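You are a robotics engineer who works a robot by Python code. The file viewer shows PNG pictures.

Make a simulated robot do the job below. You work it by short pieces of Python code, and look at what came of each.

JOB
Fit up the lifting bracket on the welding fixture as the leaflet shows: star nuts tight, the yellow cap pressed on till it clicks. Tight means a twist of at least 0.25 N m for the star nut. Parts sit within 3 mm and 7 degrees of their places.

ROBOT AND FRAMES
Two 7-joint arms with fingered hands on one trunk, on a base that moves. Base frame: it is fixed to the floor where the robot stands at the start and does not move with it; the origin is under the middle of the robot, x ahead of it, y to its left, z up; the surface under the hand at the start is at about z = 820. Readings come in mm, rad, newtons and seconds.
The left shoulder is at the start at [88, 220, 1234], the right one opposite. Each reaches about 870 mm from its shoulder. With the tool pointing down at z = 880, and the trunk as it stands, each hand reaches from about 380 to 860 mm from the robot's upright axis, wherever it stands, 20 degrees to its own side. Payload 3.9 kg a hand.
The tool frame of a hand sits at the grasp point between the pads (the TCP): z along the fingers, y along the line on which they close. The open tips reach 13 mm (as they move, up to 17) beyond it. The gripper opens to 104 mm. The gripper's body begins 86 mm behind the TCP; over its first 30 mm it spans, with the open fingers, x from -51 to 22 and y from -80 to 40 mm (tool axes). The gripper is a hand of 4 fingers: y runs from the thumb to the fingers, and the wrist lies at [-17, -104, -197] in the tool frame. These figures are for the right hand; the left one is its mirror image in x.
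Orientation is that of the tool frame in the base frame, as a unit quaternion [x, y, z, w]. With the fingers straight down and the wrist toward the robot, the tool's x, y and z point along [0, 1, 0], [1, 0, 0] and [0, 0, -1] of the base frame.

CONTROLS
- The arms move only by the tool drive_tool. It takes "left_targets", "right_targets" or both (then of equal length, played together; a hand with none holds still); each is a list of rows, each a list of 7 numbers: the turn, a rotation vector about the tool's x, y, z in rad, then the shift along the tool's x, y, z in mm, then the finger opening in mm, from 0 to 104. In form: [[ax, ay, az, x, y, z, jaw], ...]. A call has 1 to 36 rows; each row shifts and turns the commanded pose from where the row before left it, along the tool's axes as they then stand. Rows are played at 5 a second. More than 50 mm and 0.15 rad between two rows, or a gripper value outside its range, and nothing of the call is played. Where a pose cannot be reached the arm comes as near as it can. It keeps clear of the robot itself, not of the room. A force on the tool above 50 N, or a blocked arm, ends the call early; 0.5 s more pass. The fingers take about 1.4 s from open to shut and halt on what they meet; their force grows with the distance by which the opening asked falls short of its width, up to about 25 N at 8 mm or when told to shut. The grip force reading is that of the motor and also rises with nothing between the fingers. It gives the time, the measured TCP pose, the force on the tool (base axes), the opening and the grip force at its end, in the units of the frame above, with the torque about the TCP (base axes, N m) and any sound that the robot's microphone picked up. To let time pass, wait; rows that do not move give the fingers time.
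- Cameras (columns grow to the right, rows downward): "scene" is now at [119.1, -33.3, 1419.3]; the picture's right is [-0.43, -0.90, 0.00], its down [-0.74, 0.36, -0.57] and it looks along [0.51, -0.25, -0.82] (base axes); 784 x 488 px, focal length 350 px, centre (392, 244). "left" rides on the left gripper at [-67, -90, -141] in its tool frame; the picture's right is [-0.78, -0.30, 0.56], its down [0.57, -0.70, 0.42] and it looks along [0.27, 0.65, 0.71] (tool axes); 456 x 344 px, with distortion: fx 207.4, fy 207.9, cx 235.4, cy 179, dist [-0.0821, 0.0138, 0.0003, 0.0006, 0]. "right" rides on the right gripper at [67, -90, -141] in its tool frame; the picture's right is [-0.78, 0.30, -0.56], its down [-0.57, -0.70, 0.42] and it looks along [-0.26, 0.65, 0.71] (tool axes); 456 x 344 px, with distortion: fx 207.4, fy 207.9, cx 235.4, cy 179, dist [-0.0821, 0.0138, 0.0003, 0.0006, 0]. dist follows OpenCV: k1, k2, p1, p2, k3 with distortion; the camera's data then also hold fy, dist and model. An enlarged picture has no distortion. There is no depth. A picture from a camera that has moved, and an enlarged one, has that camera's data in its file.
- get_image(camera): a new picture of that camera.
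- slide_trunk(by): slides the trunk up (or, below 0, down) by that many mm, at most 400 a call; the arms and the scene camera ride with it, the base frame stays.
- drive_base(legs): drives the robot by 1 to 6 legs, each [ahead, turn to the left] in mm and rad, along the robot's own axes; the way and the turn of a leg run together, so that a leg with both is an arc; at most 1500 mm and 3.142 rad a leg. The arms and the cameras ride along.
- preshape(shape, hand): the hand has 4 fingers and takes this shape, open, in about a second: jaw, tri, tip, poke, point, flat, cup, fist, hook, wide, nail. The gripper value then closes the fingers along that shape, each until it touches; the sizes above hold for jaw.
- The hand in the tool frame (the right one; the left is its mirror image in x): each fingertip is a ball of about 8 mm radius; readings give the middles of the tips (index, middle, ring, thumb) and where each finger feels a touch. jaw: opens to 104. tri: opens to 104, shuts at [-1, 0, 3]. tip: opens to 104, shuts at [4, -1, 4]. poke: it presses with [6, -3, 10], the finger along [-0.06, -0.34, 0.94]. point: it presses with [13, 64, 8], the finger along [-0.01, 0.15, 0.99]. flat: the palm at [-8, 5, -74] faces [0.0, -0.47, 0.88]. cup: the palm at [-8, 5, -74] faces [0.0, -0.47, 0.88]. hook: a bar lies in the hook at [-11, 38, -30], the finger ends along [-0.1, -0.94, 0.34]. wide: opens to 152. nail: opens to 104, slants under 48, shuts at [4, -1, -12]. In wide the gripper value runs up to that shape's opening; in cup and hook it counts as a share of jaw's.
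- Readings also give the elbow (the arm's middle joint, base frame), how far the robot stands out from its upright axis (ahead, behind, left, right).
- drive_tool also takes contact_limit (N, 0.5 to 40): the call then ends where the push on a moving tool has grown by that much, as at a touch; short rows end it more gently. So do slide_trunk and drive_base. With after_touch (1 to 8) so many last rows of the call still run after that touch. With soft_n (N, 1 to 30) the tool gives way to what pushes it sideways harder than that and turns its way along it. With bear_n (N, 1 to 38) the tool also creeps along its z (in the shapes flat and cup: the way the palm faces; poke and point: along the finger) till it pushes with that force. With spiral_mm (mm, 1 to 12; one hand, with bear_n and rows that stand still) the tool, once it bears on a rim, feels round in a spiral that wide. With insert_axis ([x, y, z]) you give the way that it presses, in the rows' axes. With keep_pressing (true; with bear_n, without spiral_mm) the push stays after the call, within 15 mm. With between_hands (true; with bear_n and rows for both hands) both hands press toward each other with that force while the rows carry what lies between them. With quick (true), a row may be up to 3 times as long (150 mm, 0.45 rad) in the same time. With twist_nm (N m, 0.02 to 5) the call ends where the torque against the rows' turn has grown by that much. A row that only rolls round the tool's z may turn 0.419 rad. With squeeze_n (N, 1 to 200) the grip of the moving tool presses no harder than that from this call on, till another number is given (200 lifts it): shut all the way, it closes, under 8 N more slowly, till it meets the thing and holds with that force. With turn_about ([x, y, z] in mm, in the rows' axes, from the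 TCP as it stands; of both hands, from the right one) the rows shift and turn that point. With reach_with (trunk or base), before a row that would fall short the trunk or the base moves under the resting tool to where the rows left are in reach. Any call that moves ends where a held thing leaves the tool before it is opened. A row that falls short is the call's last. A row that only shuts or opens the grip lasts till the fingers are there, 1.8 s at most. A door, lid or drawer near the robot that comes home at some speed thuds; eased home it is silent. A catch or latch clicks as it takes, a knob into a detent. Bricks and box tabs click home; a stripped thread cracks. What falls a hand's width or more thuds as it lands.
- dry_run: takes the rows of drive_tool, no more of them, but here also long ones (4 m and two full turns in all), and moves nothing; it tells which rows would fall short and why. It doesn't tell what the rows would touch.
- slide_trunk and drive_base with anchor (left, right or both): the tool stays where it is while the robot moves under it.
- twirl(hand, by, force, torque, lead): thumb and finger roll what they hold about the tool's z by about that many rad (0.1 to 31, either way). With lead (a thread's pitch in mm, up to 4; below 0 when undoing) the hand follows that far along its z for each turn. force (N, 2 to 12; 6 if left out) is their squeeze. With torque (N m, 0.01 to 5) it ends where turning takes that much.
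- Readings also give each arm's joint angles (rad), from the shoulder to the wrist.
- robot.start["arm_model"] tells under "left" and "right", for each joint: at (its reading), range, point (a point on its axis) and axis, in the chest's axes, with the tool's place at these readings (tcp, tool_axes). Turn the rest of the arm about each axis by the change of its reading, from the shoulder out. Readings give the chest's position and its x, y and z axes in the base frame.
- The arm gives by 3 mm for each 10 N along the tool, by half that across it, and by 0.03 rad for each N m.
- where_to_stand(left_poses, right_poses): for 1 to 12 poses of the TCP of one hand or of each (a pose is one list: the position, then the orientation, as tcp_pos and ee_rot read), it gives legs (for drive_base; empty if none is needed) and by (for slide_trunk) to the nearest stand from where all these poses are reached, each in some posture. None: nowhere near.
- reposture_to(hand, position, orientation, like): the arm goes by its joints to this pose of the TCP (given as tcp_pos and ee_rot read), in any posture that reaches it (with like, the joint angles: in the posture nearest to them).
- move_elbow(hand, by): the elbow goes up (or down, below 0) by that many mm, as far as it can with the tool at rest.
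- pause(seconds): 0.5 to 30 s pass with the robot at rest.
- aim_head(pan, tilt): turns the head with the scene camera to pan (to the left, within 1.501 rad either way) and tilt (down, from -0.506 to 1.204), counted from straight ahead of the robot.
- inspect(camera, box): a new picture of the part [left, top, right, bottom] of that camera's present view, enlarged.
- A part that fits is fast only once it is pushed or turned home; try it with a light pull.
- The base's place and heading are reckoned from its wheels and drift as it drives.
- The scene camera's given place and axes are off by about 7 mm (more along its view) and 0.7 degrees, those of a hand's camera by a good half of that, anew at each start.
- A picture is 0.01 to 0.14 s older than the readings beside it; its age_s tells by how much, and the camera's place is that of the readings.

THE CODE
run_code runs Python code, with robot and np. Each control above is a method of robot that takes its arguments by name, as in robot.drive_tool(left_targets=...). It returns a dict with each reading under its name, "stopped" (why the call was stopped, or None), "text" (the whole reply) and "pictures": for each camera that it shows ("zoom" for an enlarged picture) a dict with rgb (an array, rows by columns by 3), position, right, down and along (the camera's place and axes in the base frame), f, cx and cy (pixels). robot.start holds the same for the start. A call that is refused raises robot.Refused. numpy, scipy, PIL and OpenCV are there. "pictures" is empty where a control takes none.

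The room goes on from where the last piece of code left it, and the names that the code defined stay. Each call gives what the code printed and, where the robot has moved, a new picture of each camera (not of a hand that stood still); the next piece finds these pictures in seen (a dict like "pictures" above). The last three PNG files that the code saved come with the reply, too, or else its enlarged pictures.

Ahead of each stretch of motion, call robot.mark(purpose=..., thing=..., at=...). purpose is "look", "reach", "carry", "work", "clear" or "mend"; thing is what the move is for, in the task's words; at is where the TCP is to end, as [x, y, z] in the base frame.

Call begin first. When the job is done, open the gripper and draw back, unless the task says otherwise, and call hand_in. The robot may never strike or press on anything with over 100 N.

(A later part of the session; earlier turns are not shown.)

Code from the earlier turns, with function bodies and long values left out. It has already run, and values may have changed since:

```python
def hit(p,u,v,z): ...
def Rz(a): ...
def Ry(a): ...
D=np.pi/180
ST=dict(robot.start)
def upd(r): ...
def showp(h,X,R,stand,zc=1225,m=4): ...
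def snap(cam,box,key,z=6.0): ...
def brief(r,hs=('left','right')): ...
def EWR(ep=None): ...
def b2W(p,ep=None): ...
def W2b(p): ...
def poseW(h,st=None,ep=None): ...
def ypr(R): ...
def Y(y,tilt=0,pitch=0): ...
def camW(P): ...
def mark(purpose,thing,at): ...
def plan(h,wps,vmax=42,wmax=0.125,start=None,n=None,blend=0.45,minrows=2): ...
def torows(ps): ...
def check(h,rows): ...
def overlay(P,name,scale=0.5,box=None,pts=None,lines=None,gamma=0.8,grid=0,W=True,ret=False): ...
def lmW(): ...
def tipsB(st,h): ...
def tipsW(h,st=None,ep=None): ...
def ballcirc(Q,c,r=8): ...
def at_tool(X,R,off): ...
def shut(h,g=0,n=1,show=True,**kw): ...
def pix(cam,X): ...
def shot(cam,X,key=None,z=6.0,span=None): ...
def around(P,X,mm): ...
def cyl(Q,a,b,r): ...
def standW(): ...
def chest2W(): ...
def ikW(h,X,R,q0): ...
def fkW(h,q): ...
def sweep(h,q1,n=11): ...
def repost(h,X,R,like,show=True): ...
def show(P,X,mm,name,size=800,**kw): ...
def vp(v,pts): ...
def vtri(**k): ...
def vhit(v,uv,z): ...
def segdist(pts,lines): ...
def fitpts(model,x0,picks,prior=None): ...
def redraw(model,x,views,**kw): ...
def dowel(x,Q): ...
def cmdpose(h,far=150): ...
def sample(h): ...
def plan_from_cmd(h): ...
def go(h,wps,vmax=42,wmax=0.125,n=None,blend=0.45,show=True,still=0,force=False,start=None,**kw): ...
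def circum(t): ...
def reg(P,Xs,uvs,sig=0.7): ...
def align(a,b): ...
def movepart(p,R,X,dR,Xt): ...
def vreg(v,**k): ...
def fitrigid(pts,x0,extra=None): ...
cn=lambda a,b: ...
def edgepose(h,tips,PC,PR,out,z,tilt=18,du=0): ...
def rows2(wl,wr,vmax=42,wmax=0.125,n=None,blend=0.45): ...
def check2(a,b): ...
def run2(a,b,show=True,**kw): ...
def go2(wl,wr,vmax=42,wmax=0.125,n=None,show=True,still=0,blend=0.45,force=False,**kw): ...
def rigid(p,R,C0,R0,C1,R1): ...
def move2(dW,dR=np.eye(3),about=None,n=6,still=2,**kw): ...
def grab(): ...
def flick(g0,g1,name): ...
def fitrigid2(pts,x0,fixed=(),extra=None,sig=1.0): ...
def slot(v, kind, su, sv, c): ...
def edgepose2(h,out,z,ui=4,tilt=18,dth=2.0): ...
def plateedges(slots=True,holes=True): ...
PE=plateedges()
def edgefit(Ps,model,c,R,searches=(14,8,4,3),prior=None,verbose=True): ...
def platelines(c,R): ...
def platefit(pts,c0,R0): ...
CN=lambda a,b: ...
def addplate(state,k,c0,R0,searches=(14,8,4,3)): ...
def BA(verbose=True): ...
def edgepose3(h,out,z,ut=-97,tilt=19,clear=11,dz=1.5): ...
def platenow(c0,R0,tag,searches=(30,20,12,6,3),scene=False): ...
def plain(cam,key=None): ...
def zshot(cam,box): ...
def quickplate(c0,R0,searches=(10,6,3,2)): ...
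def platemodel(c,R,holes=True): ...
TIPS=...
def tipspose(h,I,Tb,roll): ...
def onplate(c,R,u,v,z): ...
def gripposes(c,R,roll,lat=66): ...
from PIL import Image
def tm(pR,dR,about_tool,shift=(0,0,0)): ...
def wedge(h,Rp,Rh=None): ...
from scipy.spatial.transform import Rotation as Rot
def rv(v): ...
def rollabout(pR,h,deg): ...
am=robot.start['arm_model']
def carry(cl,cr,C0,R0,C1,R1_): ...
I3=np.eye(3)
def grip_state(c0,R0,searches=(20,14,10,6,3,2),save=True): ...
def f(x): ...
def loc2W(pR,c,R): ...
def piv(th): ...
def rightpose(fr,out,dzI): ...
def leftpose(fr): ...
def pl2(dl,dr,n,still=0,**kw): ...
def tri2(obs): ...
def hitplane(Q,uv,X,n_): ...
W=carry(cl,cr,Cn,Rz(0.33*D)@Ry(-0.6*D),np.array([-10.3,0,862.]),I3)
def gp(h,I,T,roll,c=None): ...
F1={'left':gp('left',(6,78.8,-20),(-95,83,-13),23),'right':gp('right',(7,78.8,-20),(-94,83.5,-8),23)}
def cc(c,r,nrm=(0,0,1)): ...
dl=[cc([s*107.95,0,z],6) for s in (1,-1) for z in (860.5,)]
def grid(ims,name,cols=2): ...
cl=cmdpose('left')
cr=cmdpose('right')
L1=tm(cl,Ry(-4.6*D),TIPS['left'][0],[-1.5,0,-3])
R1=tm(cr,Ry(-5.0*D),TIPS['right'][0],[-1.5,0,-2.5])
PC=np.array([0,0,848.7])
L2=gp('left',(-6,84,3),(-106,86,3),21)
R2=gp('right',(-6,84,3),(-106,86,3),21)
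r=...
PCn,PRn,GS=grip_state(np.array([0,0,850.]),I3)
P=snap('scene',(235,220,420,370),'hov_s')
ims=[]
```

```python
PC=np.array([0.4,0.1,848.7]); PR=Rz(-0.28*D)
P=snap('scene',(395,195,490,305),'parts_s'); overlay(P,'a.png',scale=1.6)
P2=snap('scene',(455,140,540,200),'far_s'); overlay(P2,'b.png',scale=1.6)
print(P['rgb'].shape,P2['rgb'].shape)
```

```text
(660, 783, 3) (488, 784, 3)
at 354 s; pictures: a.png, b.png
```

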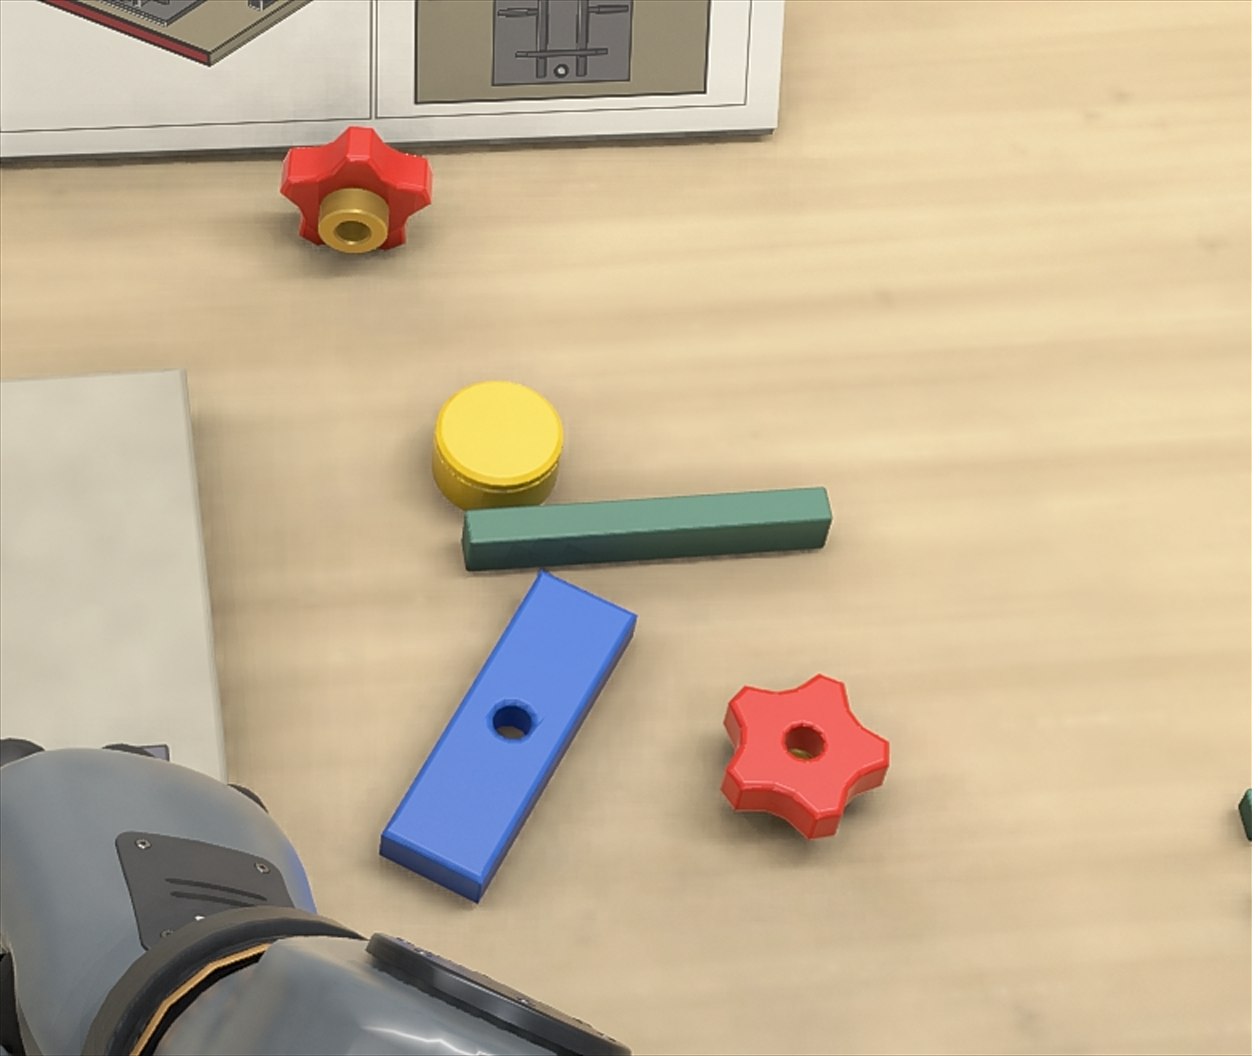

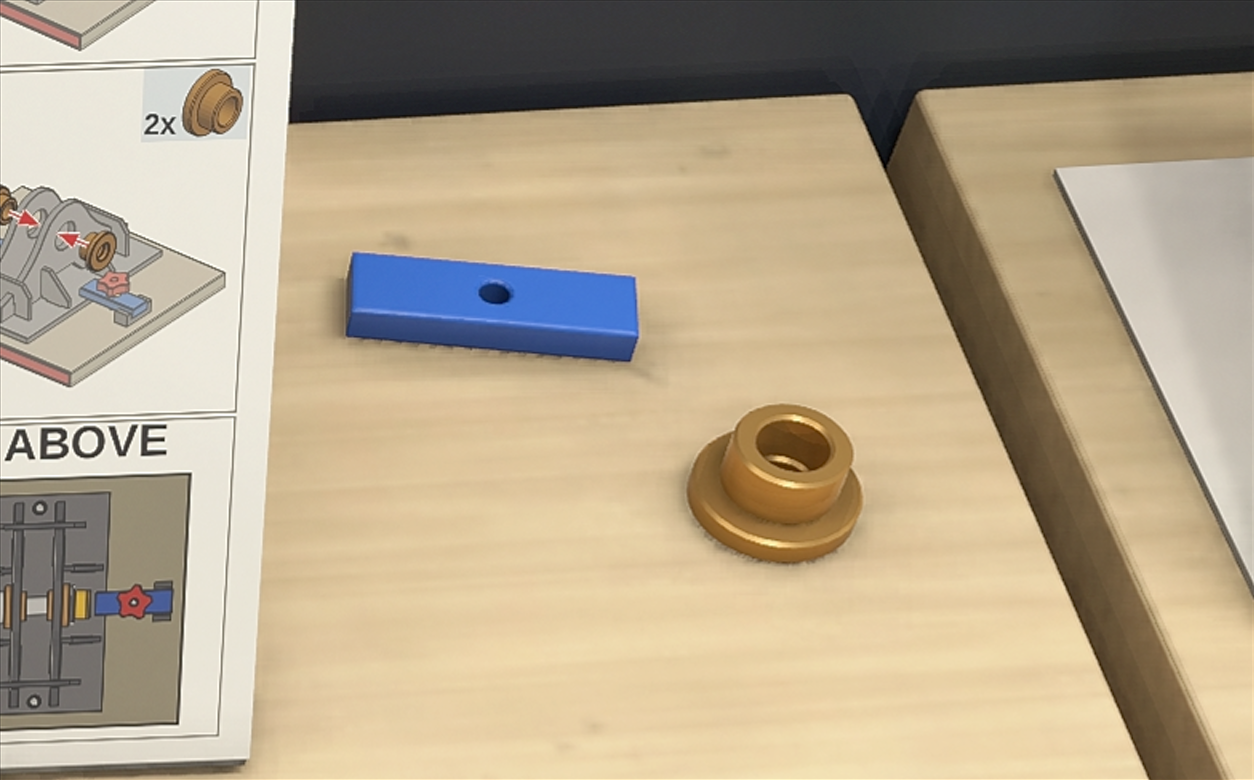

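```python
Q=camW(P); Q2=camW(P2)
H=lambda Q,uv,z,s=1.6: hit(Q,uv[0]/s,uv[1]/s,z)
c1=[H(Q,uv,832.3) for uv in [(542,571),(636,616),(482,880),(382,835)]]; h1=H(Q,(512,721),832.3)
c2=[H(Q2,uv,832.3) for uv in [(353,253),(636,277),(638,335),(351,311)]]; h2=H(Q2,(496,292),832.3)
for cs,h_ in ((c1,h1),(c2,h2)):
    cs=np.array(cs); print(cs,[np.linalg.norm(cs[i]-cs[(i+1)%4]) for i in range(4)],'centre',cs.mean(0),'hole',h_)
d=(c1[0]+c1[1]-c1[2]-c1[3]); print('c1 dir',np.degrees(np.arctan2(d[1],d[0])))
d=(c2[0]+c2[3]-c2[1]-c2[2]); print('c2 dir',np.degrees(np.arctan2(d[1],d[0])))
n1=H(Q,(804,742),840.3); print('nut1',n1,[ (H(Q,uv,840.3)-n1) for uv in [(832,679),(889,751),(822,819),(728,779),(736,696)]])
print('cap',H(Q,(499,433),837.2),'nut2 boss face',H(Q,(352,229),837.3),'bush2',H(Q2,(793,445),848))
print(robot.dry_run.__doc__)
for X,Rr in (([384,-430,829],Y(-8)),([300,-491,835],Y(-20)),([300,-491,835],Y(-20,0,-20))):
    p,Rb=W2b(np.array(X,float),Rr) if False else (None,None)
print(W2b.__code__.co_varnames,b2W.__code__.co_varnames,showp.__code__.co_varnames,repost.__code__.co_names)
```

```text
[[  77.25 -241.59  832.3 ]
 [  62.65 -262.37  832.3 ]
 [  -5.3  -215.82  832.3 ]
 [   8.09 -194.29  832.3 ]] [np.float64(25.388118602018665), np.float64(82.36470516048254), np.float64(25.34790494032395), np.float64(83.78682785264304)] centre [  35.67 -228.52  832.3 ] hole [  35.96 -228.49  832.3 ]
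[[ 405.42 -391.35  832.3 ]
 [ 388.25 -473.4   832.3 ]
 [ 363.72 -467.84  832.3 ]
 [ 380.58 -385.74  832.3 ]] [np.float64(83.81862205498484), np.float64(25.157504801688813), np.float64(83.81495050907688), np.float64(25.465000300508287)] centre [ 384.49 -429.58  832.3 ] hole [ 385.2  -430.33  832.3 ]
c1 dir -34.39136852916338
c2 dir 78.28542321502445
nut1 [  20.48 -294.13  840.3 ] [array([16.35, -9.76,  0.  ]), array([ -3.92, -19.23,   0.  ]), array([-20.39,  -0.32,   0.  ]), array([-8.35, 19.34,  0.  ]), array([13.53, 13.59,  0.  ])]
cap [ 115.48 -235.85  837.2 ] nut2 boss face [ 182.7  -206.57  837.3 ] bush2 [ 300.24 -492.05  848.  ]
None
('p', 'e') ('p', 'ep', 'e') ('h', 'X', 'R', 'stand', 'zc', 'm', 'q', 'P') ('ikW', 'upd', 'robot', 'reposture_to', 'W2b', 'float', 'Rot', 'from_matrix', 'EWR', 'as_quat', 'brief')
at 354 s; pictures: none, as the robot has not moved
```

```python
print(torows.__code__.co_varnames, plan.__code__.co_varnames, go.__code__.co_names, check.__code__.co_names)
def row_to(p0,R0,p1,R1,g):
    return list(Rot.from_matrix(R0.T@R1).as_rotvec())+list(R0.T@(np.array(p1,float)-p0))+[g]
def dry(h,poses,g=50):
    p,R=cmdpose(h)[:2]; rows=[]
    for p1,R1 in poses:
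        rows.append([float(x) for x in row_to(p,R,p1,R1,g)]); p,R=np.array(p1,float),R1
    t=robot.dry_run(**{h+'_targets':rows})['text']
    return '\n'.join(l for l in t.split('\n') if 'fingertips' not in l)
print(dry('right',[([100,-300,950],Y(0)),([384,-430,835],Y(-11.7))]))
print(dry('right',[([100,-300,950],Y(0)),([300,-491,840],Y(-20))]))
def bpose(X,R): return list(map(float,W2b(np.array(X,float))))+list(map(float,Rot.from_matrix(EWR.T@R).as_quat()))
print(EWR if not callable(EWR) else 'callable', bpose(*poseW('right')) if not callable(EWR) else '', ST['right_tcp_pos'],ST['right_ee_rot'])
```

```text
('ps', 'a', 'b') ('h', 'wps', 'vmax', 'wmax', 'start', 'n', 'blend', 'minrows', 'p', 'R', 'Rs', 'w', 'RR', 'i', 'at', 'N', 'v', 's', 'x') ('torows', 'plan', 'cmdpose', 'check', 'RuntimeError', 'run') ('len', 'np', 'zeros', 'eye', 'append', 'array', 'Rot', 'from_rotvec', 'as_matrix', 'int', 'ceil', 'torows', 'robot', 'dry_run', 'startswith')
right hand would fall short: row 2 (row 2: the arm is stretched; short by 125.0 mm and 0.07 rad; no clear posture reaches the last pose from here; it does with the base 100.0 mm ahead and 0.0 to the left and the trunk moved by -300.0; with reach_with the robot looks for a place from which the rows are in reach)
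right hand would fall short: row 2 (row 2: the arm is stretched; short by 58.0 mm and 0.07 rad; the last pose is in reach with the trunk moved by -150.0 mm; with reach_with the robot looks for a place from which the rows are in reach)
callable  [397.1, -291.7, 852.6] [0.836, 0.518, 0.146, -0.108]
at 354 s; pictures: scene
```

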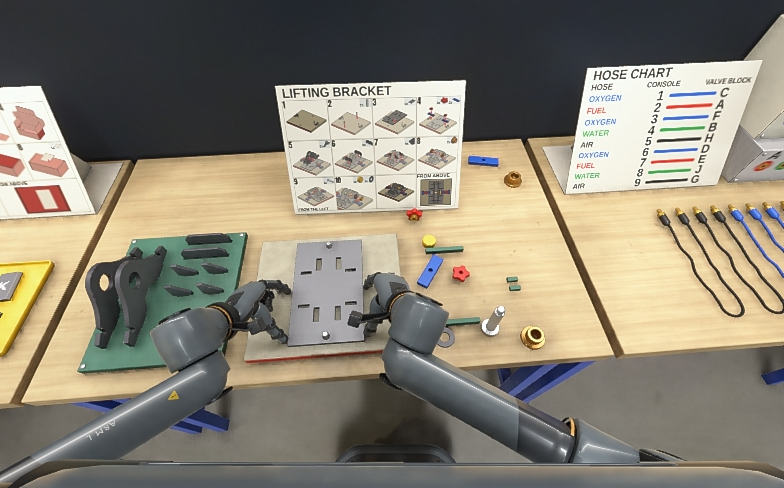

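```python
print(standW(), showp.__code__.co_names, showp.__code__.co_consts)
def bpose(X,R): return list(map(float,W2b(np.array(X,float))))+list(map(float,Rot.from_matrix(EWR()@R).as_quat()))
print(bpose(*poseW('right')))
print(robot.where_to_stand(right_poses=[bpose([384.7,-430,835],Y(-11.7)),bpose([384.7,-430,900],Y(-11.7))])['text'])
st=standW()
for th in (20,25,30,35):
  for zc in (1220,1150):
    s2=list(st); s2[2]=th if abs(st[2])>1 else th*D
    print(th,zc); showp('right',np.array([384.7,-430,835]),Y(-11.7),s2,zc=zc,m=1)
```

```text
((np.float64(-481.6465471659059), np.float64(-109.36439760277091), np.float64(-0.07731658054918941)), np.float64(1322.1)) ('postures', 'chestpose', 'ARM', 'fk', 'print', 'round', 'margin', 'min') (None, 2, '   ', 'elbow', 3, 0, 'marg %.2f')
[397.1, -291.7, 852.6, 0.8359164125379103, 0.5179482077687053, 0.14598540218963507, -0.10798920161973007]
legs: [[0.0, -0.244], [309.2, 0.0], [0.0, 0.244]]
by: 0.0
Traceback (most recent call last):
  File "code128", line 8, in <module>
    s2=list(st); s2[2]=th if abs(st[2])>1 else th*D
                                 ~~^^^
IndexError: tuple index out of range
at 354 s; pictures: scene
```

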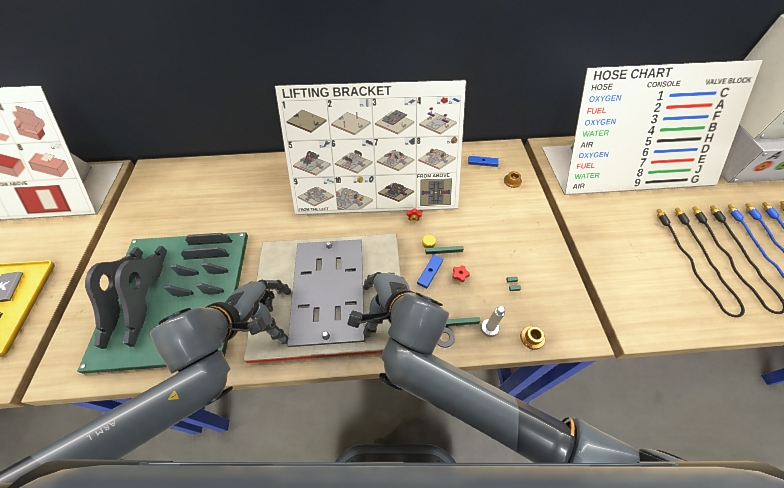

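```python
for th in (20,25,30,35):
  for zc in (1220,1150):
    print(th,zc); showp('right',np.array([384.7,-430,835]),Y(-11.7),(-481.6,-109.4,th*D),zc=zc,m=1)
print(np.array(am['right']['range']),np.array(am['right']['point']),np.array(am['right']['axis']),am['right']['tcp'],am['right']['at'])
```

```text
20 1220
20 1150
    [ 1.27  1.06 -1.85  0.74  1.71 -0.54  0.65] elbow [ 305. -413. 1144.] marg 0.71
25 1220
    [ 1.12  1.   -1.92  0.56  1.96 -0.42  0.52] elbow [ 298. -412. 1171.] marg 0.52
25 1150
    [ 0.99  1.25 -1.37  0.89  1.37 -0.64  0.72] elbow [ 251. -458. 1128.] marg 0.85
30 1220
    [ 0.98  1.22 -1.7   0.76  1.64 -0.41  0.71] elbow [ 249. -457. 1182.] marg 0.73
30 1150
    [ 0.95  1.41 -1.46  0.99  1.44 -0.57  0.77] elbow [ 216. -481. 1147.] marg 0.95
35 1220
    [ 0.93  1.35 -1.76  0.85  1.7  -0.34  0.75] elbow [ 219. -478. 1197.] marg 0.80
35 1150
    [ 0.32  1.22 -0.25  0.98  0.93 -0.88  0.57] elbow [ 160. -486. 1062.] marg 0.94
[[-1.15  2.97]
 [-0.4   2.57]
 [-2.57  2.57]
 [ 0.03  2.51]
 [-2.86  2.86]
 [-2.01  2.01]
 [-3.    3.  ]] [[  69.8 -153.5    0.1]
 [  73.4 -222.9    0.4]
 [  63.7 -270.8   72.1]
 [  63.4 -400.4  230.4]
 [ 143.7 -431.7  157.3]
 [ 333.3 -423.4   10.6]
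 [ 366.4 -423.4  -33.3]] [[ 0.   -0.96  0.3 ]
 [-0.98 -0.05 -0.17]
 [-0.11 -0.55  0.83]
 [ 0.66  0.58  0.48]
 [ 0.62 -0.07 -0.78]
 [ 0.74  0.38  0.56]
 [ 0.6   0.   -0.8 ]] [437.7, -406.6, -185.9] [0.17558, 2.56005, -0.86237, 2.31588, 0.23038, 0.07086, 1.96053]
at 354 s; pictures: none, as the robot has not moved
```

```python
C1=np.array([35.8,-228.5,826.3]); yaw1=55.6
cl=cmdpose('left'); cr=cmdpose('right')
Rg=Y(yaw1)
Pg=np.array([C1[0],C1[1],836.5])+Rg[:,0]*1.5
wl=[(cl[0]+[0,3,45],cl[1],85),(np.array([-40,150,950.]),Y(-25,-10),70),(np.array([-10,250,965.]),Y(-90),50)]
wr=[(cr[0]+[0,-3,45],cr[1],85),(np.array([-25,-140,915.]),Y(15,12),70),(Pg+[0,0,48],Rg,45)]
a,b=rows2(wl,wr); print(len(a),check2(a,b)[1][:200])
mark('reach','blue clamp',Pg)
r=go2(wl,wr,squeeze_n=15)
r=robot.preshape(shape='tri',hand='right'); upd(r); brief(r,('right',))
```

```text
17 every row is in reach
left fingertips at the last pose, as now bent (base frame): [[534.0, -33.0, 961.0], [574.0, 10.0, 1011.0], [593.0, 6.0, 1019.0], [578.0, 60.0, 962.0]]
right fingertips at the las
t 357.7 stopped: None
left W [ -8.46 250.2  965.9 ] yaw/tilt [-89.83   0.23   0.04] F [ 0.31 -0.53  0.7 ] T [-0.02  0.02  0.01] gap 50.0 grip 0.1
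   tips [[-10.2, 32.3, 4.8], [10.1, -3.7, -45.7], [29.4, -6.6, -54.1], [0.1, -34.6, 3.3]] q [0.541, 1.609, -0.927, 1.724, 2.302, -1.031, -1.567]
right W [  35.91 -228.41  883.2 ] yaw/tilt [55.25  0.15 -0.05] F [0.19 0.07 0.1 ] T [ 0.    0.04 -0.02] gap 45.4 grip 0.0
   tips [[8.9, 28.3, 4.2], [-11.3, -3.3, -45.8], [-30.0, -5.6, -54.1], [-0.9, -31.1, 2.8]] q [0.639, 0.89, -1.136, 1.815, 0.988, -0.675, -0.024]
   >> left joints allow a turn about the tool's z of: [2.269, -0.698]
   >> right joints allow a turn about the tool's z of: [2.618, -2.967]
t 358.6 stopped: None
right W [  36.04 -228.47  883.1 ] yaw/tilt [55.25  0.15 -0.05] F [0.29 0.64 0.2 ] T [0.02 0.02 0.01] gap 91.4 grip 0.1
   tips [[11.7, 58.9, 2.5], [-11.1, 51.7, 4.9], [-30.0, -5.6, -54.1], [-0.1, -59.1, 0.5]] q [0.639, 0.89, -1.136, 1.815, 0.986, -0.675, -0.023]
at 359 s; pictures: scene, right, left
```

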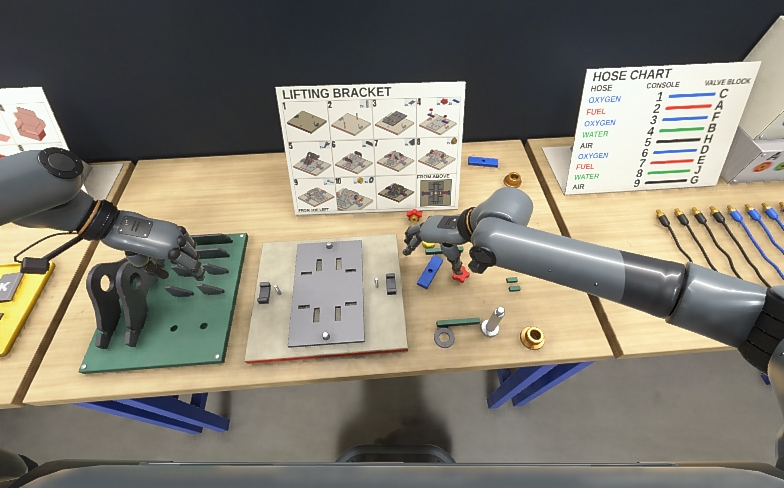

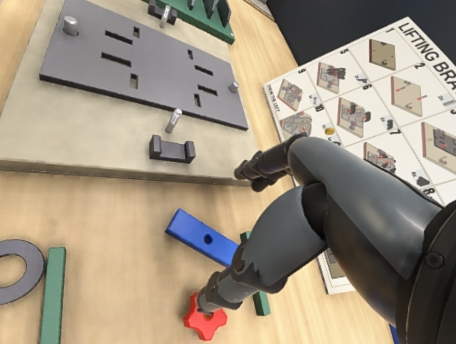

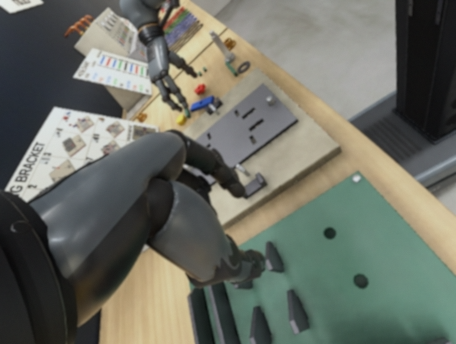

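```python
def polymodel(polys,step=3.0,trim=2.0):
    X=[];T=[]
    for poly,closed in polys:
        poly=np.array(poly,float); n=len(poly)
        for i in range(n if closed else n-1):
            a,b=poly[i],poly[(i+1)%n]; l=np.linalg.norm(b-a); t=(b-a)/l
            for s in np.arange(trim,l-trim+1e-6,step): X.append(a+t*s); T.append(t)
    return np.array(X),np.array(T)
def catm(*ms): return np.vstack([m[0] for m in ms]),np.vstack([m[1] for m in ms])
CLP=np.array([[42,12.5,0],[42,-12.5,0],[-42,-12.5,0],[-42,12.5,0]],float)
def clamplines(c,R):
    t=c+CLP@R.T; b=c+(CLP-[0,0,12])@R.T
    return [np.vstack([t,t[:1]]),np.vstack([b,b[:1]]),cc(c,4.65,R[:,2])]
Pr=shot('right',[35.8,-228.5,832],'c1r',z=4)
Qr=camW(Pr)
show(Pr,[35.8,-228.5,830],60,'a.png',lines=clamplines(np.array([35.8,-228.5,832.3]),Rz(-34.4*D)))
Pp=shot('right',[0,-120,855],'studr',z=4)
show(Pp,[0,-120,855],45,'b.png',lines=[cc([0,-105,875],4),cc([0,-105,840.7],4)])
```

```text
at 363 s; pictures: a.png, b.png
```

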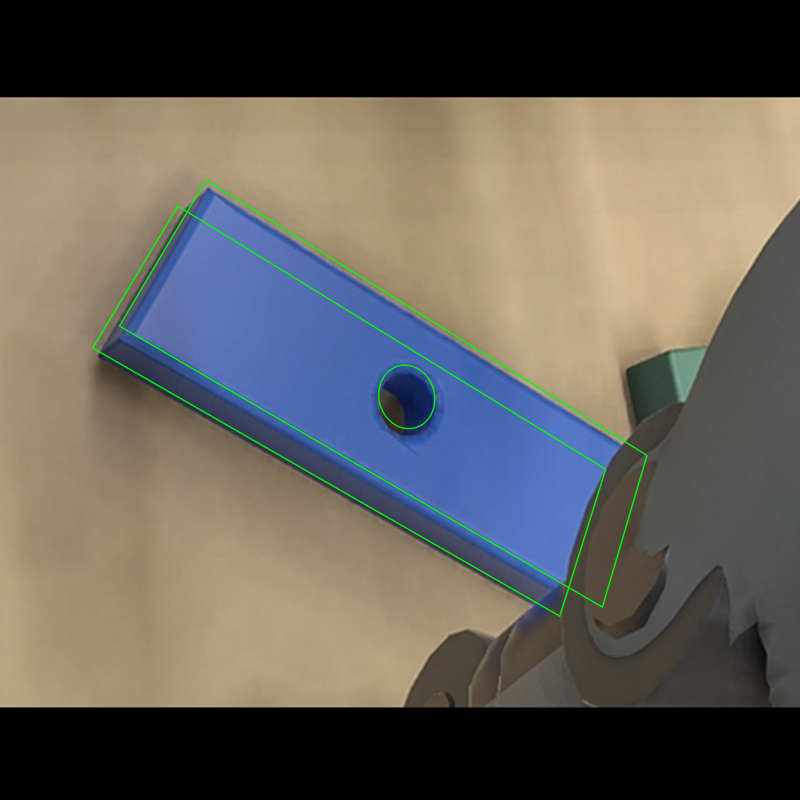

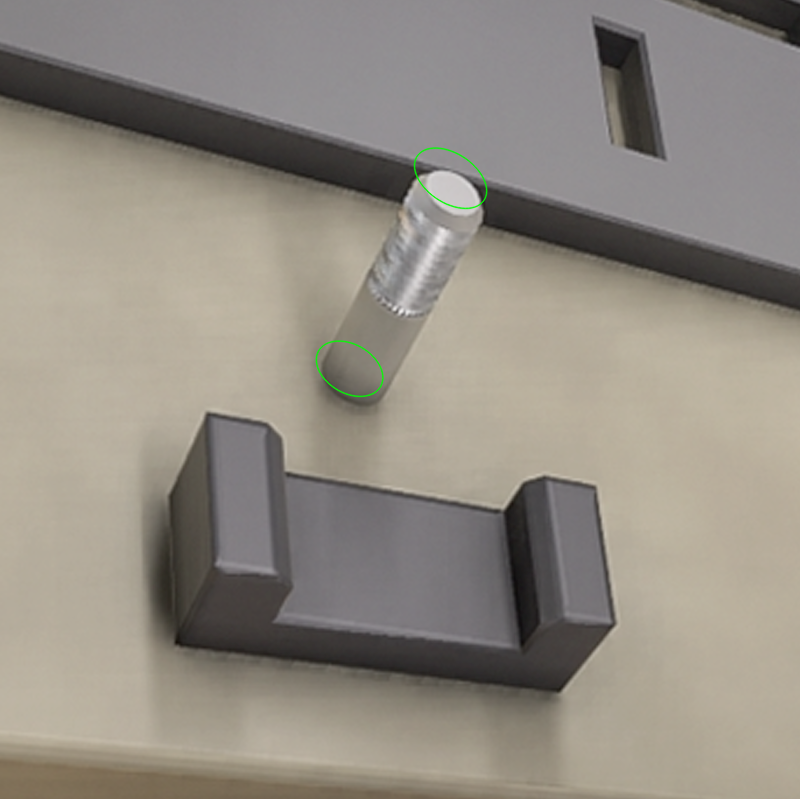

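```python
Pg=np.array([35.6,-229.0,833.0])+Rg[:,0]*1.5
mark('reach','blue clamp',Pg)
r=go('right',[(Pg+[0,0,28],Rg,42),(Pg+[0,0,8],Rg,42)],n=5)
r=go('right',[(Pg,Rg,42)],n=3,contact_limit=3)
print(tipsW('right'))
```

```text
t 367.7 stopped: None
right W [  33.32 -230.89  840.1 ] yaw/tilt [55.76 -0.11  0.46] F [-0.66 -0.79  0.4 ] T [ 0.01  0.01 -0.01] gap 42.8 grip 0.1
   tips [[9.6, 27.0, 2.8], [-11.2, 29.0, 3.3], [-30.1, -6.8, -54.4], [0.1, -26.9, 2.1]] q [0.614, 0.822, -1.176, 1.698, 0.97, -0.614, -0.08]
   >> right joints allow a turn about the tool's z of: [2.443, -2.967]
t 368.5 stopped: None
right W [  35.09 -228.51  834.1 ] yaw/tilt [55.87  0.1   0.05] F [ 0.95 -0.82  1.  ] T [ 0.04 -0.01 -0.02] gap 40.5 grip 0.0
   tips [[8.4, 28.8, 3.8], [-11.3, 29.2, 4.1], [-30.9, -6.8, -54.2], [0.3, -30.2, 3.9]] q [0.613, 0.806, -1.18, 1.67, 0.983, -0.597, -0.098]
   >> right_touch: [[13.4, 29.6, 12.9], -, -, [4.0, -34.3, 12.8]]
   >> right joints allow a turn about the tool's z of: [2.269, -2.793]
[[  44.29 -199.96  830.29]
 [  60.82 -210.68  829.95]
 [  56.96 -251.49  888.25]
 [  17.89 -253.34  830.23]]
at 369 s; pictures: scene, right
```

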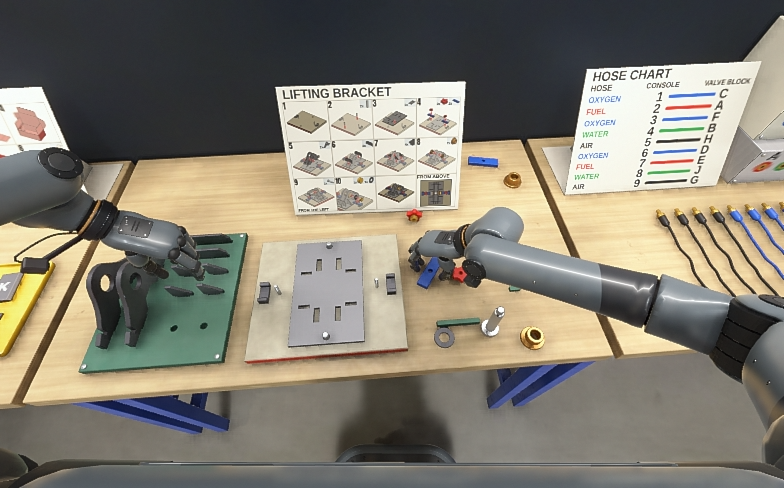

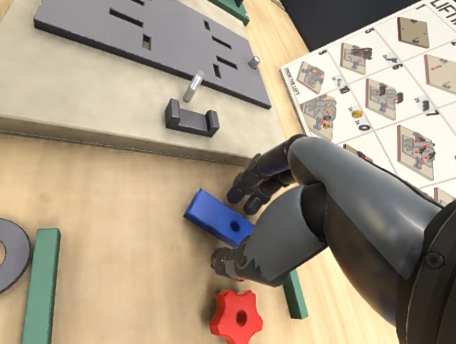

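```python
r=shut('right',0,squeeze_n=14)
mark('carry','blue clamp',[0,-105,895])
cr=cmdpose('right')
if 18<r['right_finger_gap']<28:
    r=go('right',[(cr[0]+[0,0,30],cr[1],0)],n=3)
```

```text
t 369.2 stopped: None
right W [  34.32 -228.16  834.4 ] yaw/tilt [55.87  0.1   0.05] F [0.17 0.39 3.2 ] T [0.04 0.05 0.  ] gap 25.0 grip 0.0
   tips [[9.2, 19.6, 5.0], [-10.5, 20.5, 4.4], [-30.9, -6.8, -54.2], [0.4, -23.2, 2.5]] q [0.614, 0.806, -1.18, 1.67, 0.981, -0.597, -0.096]
   >> left_mean force: [-0.18, -0.42, -0.02]
   >> right_mean force: [0.38, -0.4, 2.74]
   >> right_touch: [[13.6, 21.7, 12.6], -, -, [3.8, -27.1, 13.4]]
   >> right joints allow a turn about the tool's z of: [2.269, -2.793]
t 371.1 stopped: None
right W [  34.69 -228.88  864.4 ] yaw/tilt [55.87  0.1   0.05] F [-0.05 -0.44  0.6 ] T [-0.04 -0.01  0.01] gap 0.0 grip 14.2
   tips [[6.0, 3.7, 3.5], [-10.5, 2.9, 3.5], [-30.0, -6.9, -55.6], [-0.3, -5.9, 2.3]] q [0.642, 0.867, -1.168, 1.766, 0.99, -0.641, -0.045]
   >> right joints allow a turn about the tool's z of: [2.618, -2.967]
at 371 s; pictures: scene, right
```

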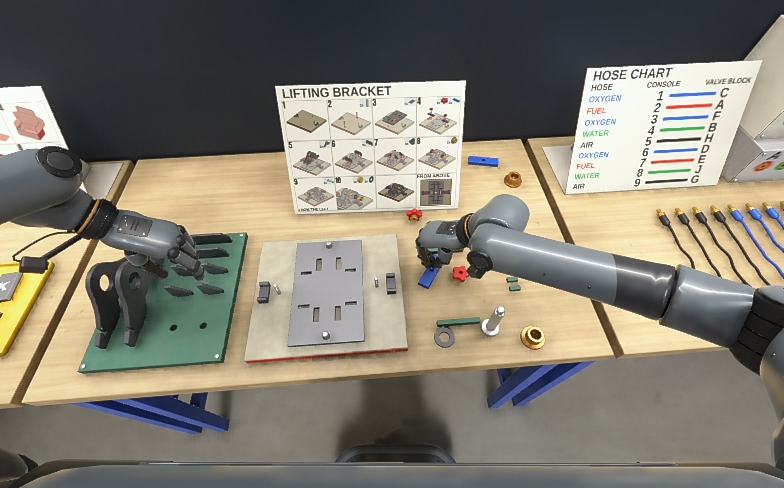

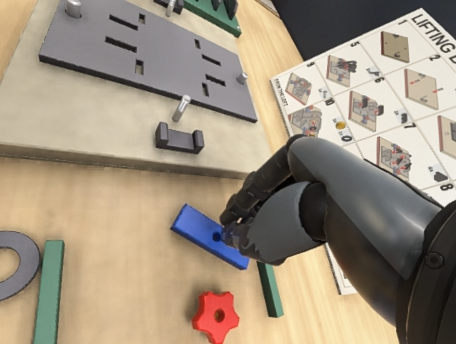

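```python
Pr=shot('right',[35.8,-228.5,832],'c1r',z=4)
show(Pr,[35.8,-228.5,830],60,'a.png',lines=clamplines(np.array([35.6,-229.0,832.3]),Rz(-34.4*D)))
```

```text
at 371 s; pictures: a.png
```

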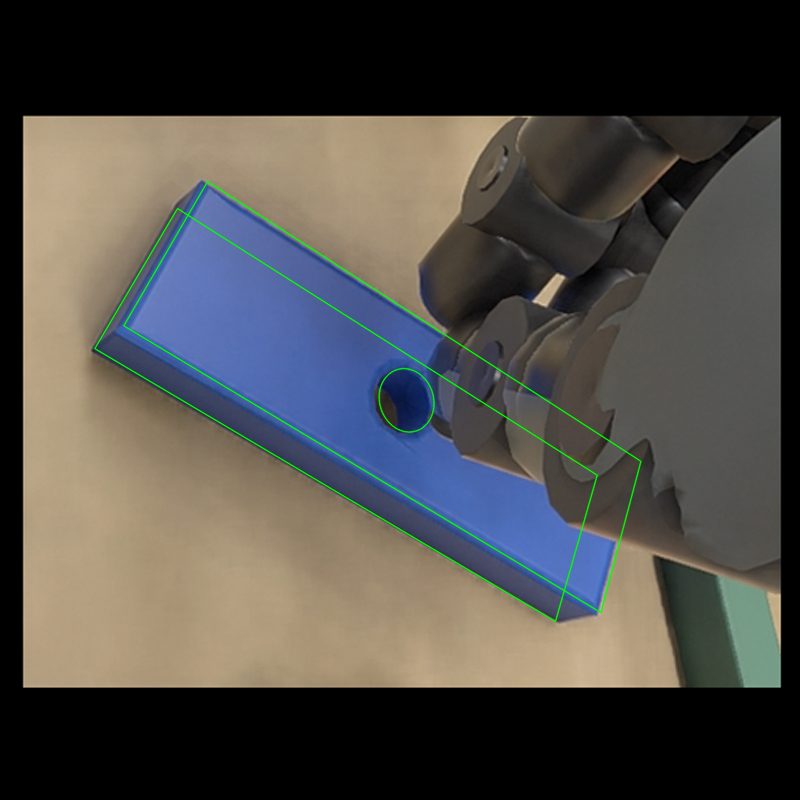

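```python
mark('mend','blue clamp',Pg)
r=go('right',[(Pg+[0,0,24],Rg,38),(Pg+[0,0,14],Rg,38),(Pg+[0,0,0.3],Rg,38)],n=7)
r=shut('right',0,n=6,squeeze_n=14)
print(tipsW('right'))
```

```text
t 373.5 stopped: None
right W [  34.37 -228.03  834.8 ] yaw/tilt [55.87  0.1   0.05] F [-0.16  0.15  0.2 ] T [-0.02  0.02 -0.03] gap 36.7 grip 0.0
   tips [[9.0, 26.5, 4.1], [-11.5, 27.4, 3.8], [-30.5, -6.6, -52.9], [-0.4, -27.4, 3.6]] q [0.625, 0.819, -1.192, 1.682, 0.984, -0.593, -0.086]
   >> right joints allow a turn about the tool's z of: [2.269, -2.967]
t 375.8 stopped: None
right W [  34.37 -228.03  834.6 ] yaw/tilt [55.87  0.1   0.05] F [-1.04 -0.07 -0.1 ] T [-0.    0.04 -0.02] gap 21.2 grip 14.3
   tips [[7.6, 17.1, 3.4], [-10.4, 17.2, 3.1], [-30.3, -6.4, -63.2], [0.0, -21.1, 3.0]] q [0.625, 0.819, -1.192, 1.681, 0.984, -0.593, -0.086]
   >> left_mean force: [0.02, 0.0, 0.17]
   >> right_mean force: [-0.14, 0.04, 0.18]
   >> right_touch: [[7.6, 11.8, 3.7], [-10.9, 11.5, 4.0], -, [-0.8, -14.8, 4.0]]
   >> right joints allow a turn about the tool's z of: [2.269, -2.967]
[[  37.67 -209.62  831.2 ]
 [  52.63 -219.63  831.47]
 [  55.99 -250.35  897.75]
 [  22.53 -245.5   831.62]]
at 376 s; pictures: scene, right
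```

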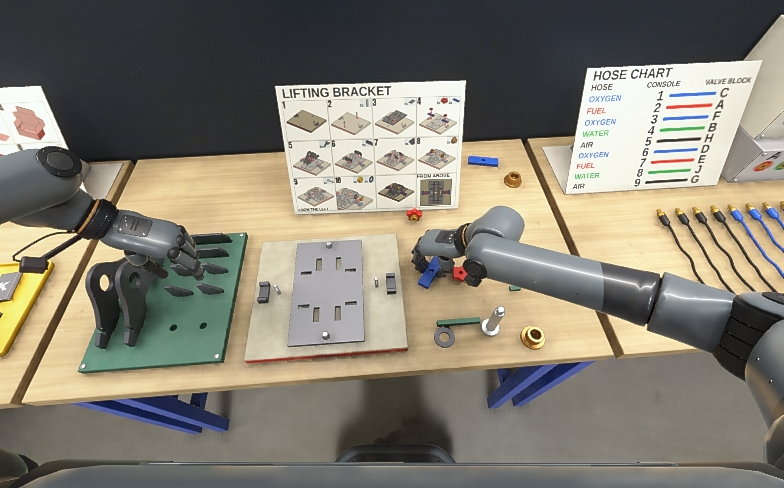

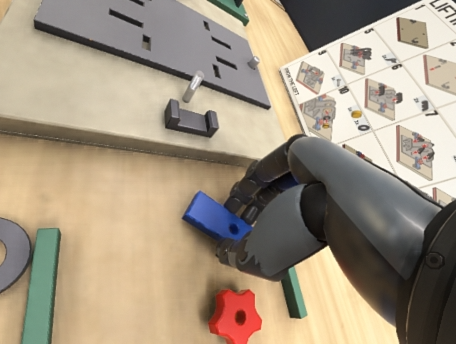

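```python
mark('carry','blue clamp',[0,-105,895])
cr=cmdpose('right')
r=go('right',[(cr[0]+[0,0,24],cr[1],0)],n=4)
Pr=shot('right',[35.8,-228.5,856],'c1r',z=4)
show(Pr,[35.8,-228.5,854],60,'a.png',lines=clamplines(np.array([35,-230.0,856.3]),Rz(-34.4*D)))
```

```text
t 377.1 stopped: None
right W [  35.83 -227.37  858.9 ] yaw/tilt [55.87  0.1   0.05] F [ 0.86  0.54 -1.6 ] T [-0.03 -0.   -0.05] gap 20.9 grip 14.4
   tips [[7.6, 17.1, 3.4], [-10.4, 17.2, 3.1], [-29.4, -5.2, -64.1], [-0.9, -20.7, 3.2]] q [0.637, 0.855, -1.169, 1.749, 0.988, -0.635, -0.056]
   >> right_touch: [[8.0, 11.0, 3.9], [-11.1, 10.4, 4.5], -, [-0.4, -14.6, 3.5]]
   >> right joints allow a turn about the tool's z of: [2.618, -2.967]
at 377 s; pictures: scene, right, a.png
```

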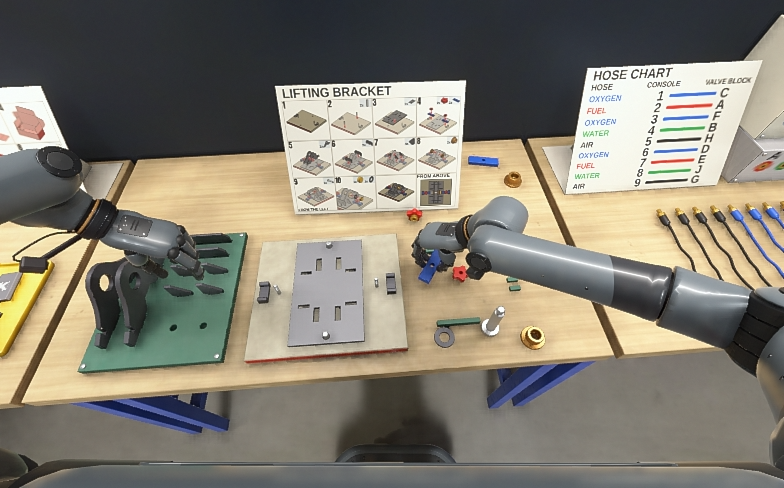

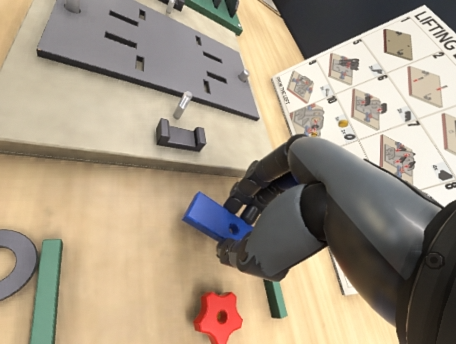

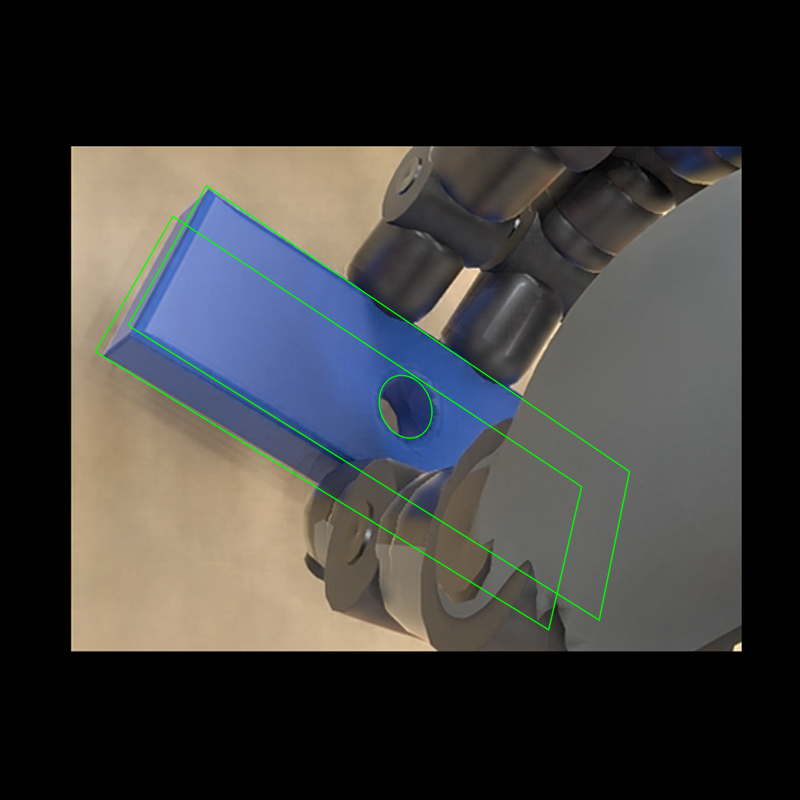

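```python
offc=np.array([-1.0,-2.3,2.0])
Rp=Y(0.2)
pt=at_tool(np.array([0,-105,891.]),Rp,offc); print(pt)
if isinstance(pt,tuple): pt=pt[0]
r=go('right',[(np.array([28,-195,895.]),Y(40),0),(pt+[0,0,3],Rp,0),(pt,Rp,0)])
Pr=shot('right',[0,-105,885],'c1r',z=4); Ps=shot('scene',[0,-105,880],'c1s',z=6); Pl=shot('left',[0,-105,880],'c1l',z=6)
p,R=poseW('right'); ch=p+R@offc; print(ch)
ln=clamplines(ch,Rz(90*D))+[cc([0,-105,874],2.8),cc([0,-105,840.7],4)]
ims=[]
for P_ in (Pr,Ps,Pl):
    show(P_,[0,-105,875],60,'a.png',size=700,lines=ln); ims.append(Image.open('a.png').copy())
grid(ims,'a.png')
```

```text
[   2.3  -103.99  893.  ]
t 379.4 stopped: None
right W [   1.18 -102.86  893.3 ] yaw/tilt [ 0.11  0.09 -0.07] F [ 0.15  0.16 -2.2 ] T [ 0.01  0.04 -0.01] gap 20.5 grip 13.9
   tips [[7.6, 17.1, 3.4], [-10.4, 17.2, 3.1], [-29.6, -4.8, -64.0], [0.2, -21.0, 2.9]] q [0.386, 0.309, -1.096, 1.754, -0.113, -1.358, 1.182]
   >> right_touch: [[8.2, 11.2, 3.8], [-11.1, 10.9, 3.7], -, [-0.3, -14.3, 4.8]]
   >> right joints allow a turn about the tool's z of: [0.873, -4.189]
[  -1.11 -103.87  891.3 ]
at 379 s; pictures: scene, right, a.png
```

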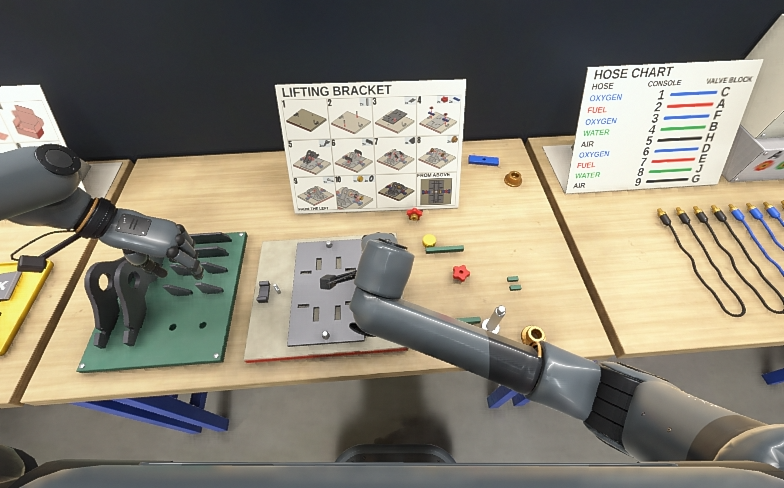

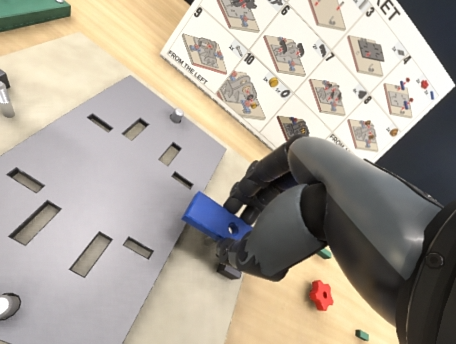

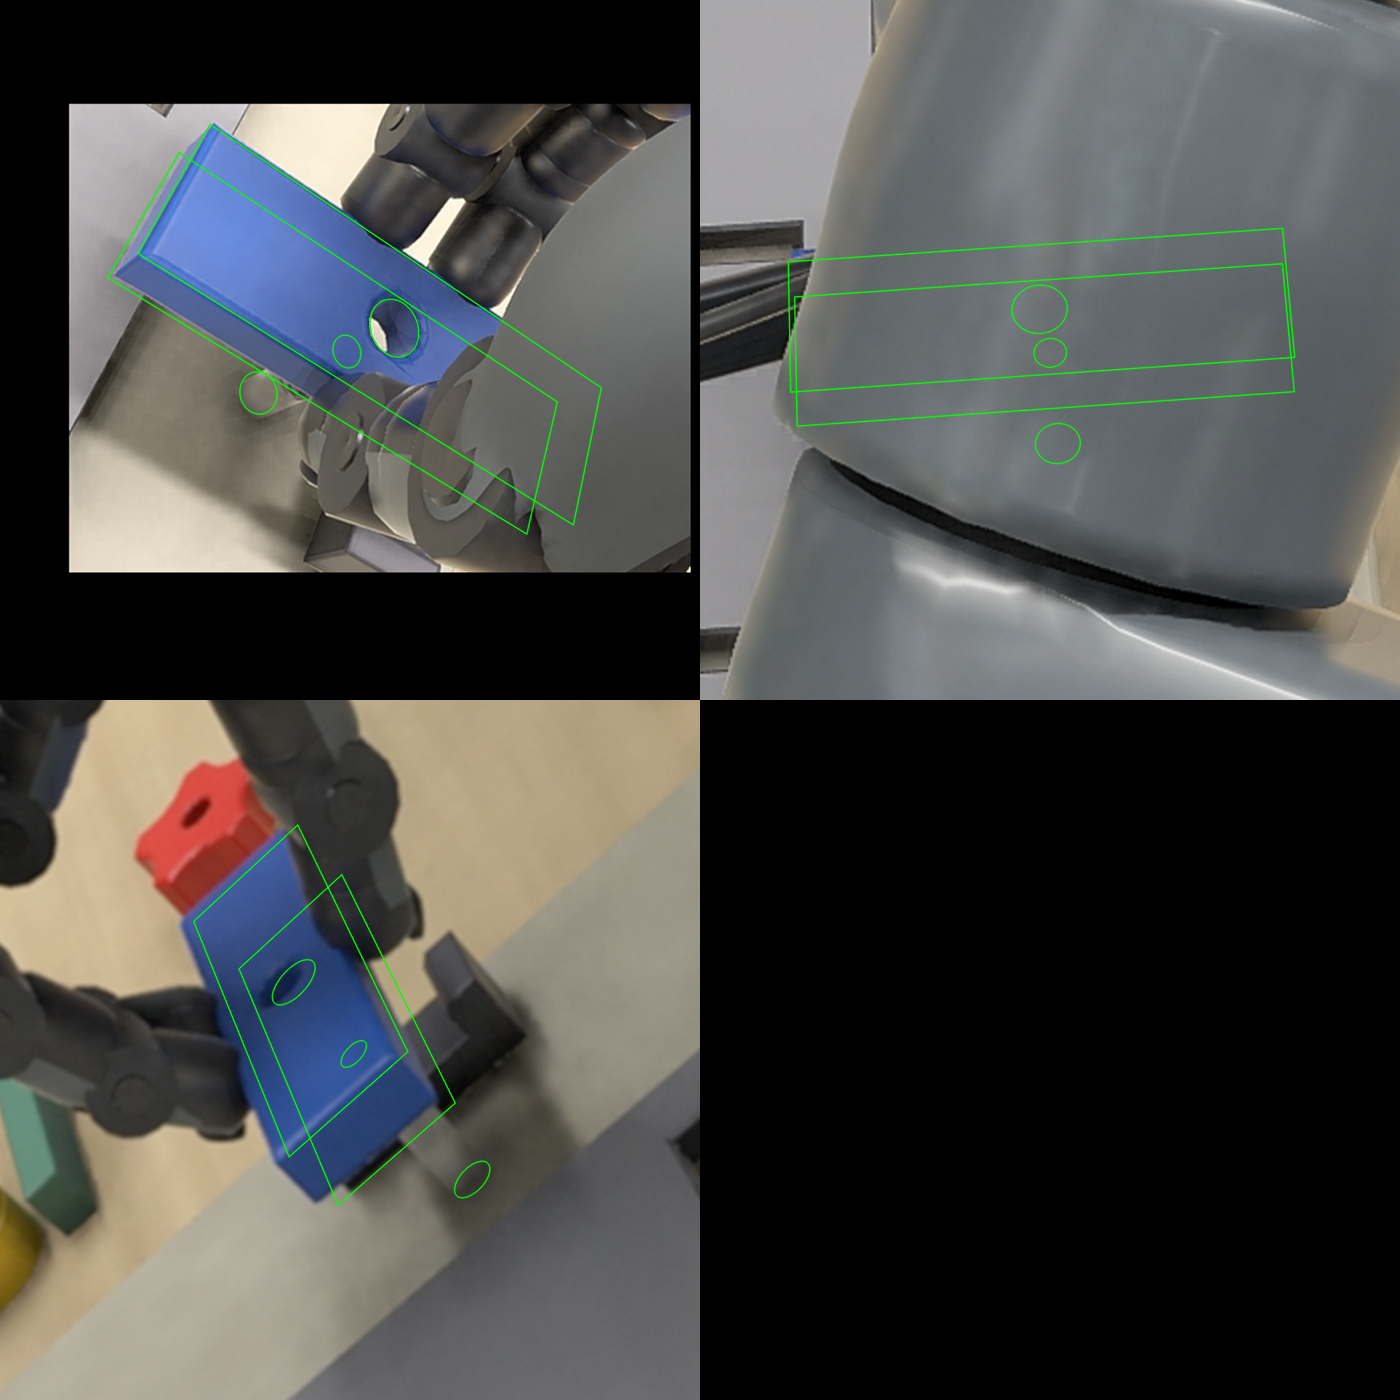

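```python
import copy
def regplate(P,searches=(10,6,3,2),verbose=True):
    c,R=edgefit([P],PE,PC,PR,searches,verbose=verbose)[:2]
    dR=PR@R.T
    return (lambda X: PC+(np.array(X)-c)@dR.T), dR, (lambda X: c+(np.array(X)-PC)@dR)
Pr=snap('right',(0,70,260,344),'c1r',z=3)
fr,dRr,fri=regplate(Pr)
print('clamp true by right',fr(ch), 'tcp true',fr(p), 'cmd',cmdpose('right')[0])
Pl=snap('left',(170,60,320,200),'c1l',z=6)
fl,dRl,fli=regplate(Pl)
ct=fr(ch)
ims=[]
for P_,fi in ((Pr,fri),(Pl,fli)):
    ln=[fi(l) for l in clamplines(ct,Rz(90*D))+[cc([0,-105,874],2.8),cc([0,-105,840.7],4)]+platelines(PC,PR)]
    show(P_,[0,-105,875],55,'a.png',size=800,lines=ln); ims.append(Image.open('a.png').copy())
grid(ims,'a.png')
```

```text
n 240 inl 0.99 c [  0.06   0.05 847.94] ypr [-0.38 -0.11  0.2 ]
clamp true by right [  -0.5  -103.66  892.41] tcp true [   1.79 -102.65  894.41] cmd [   2.03 -103.68  892.7 ]
n 180 inl 0.97 c [  1.13  -0.53 849.51] ypr [-0.24  0.11 -0.06]
at 379 s; pictures: scene, a.png
```

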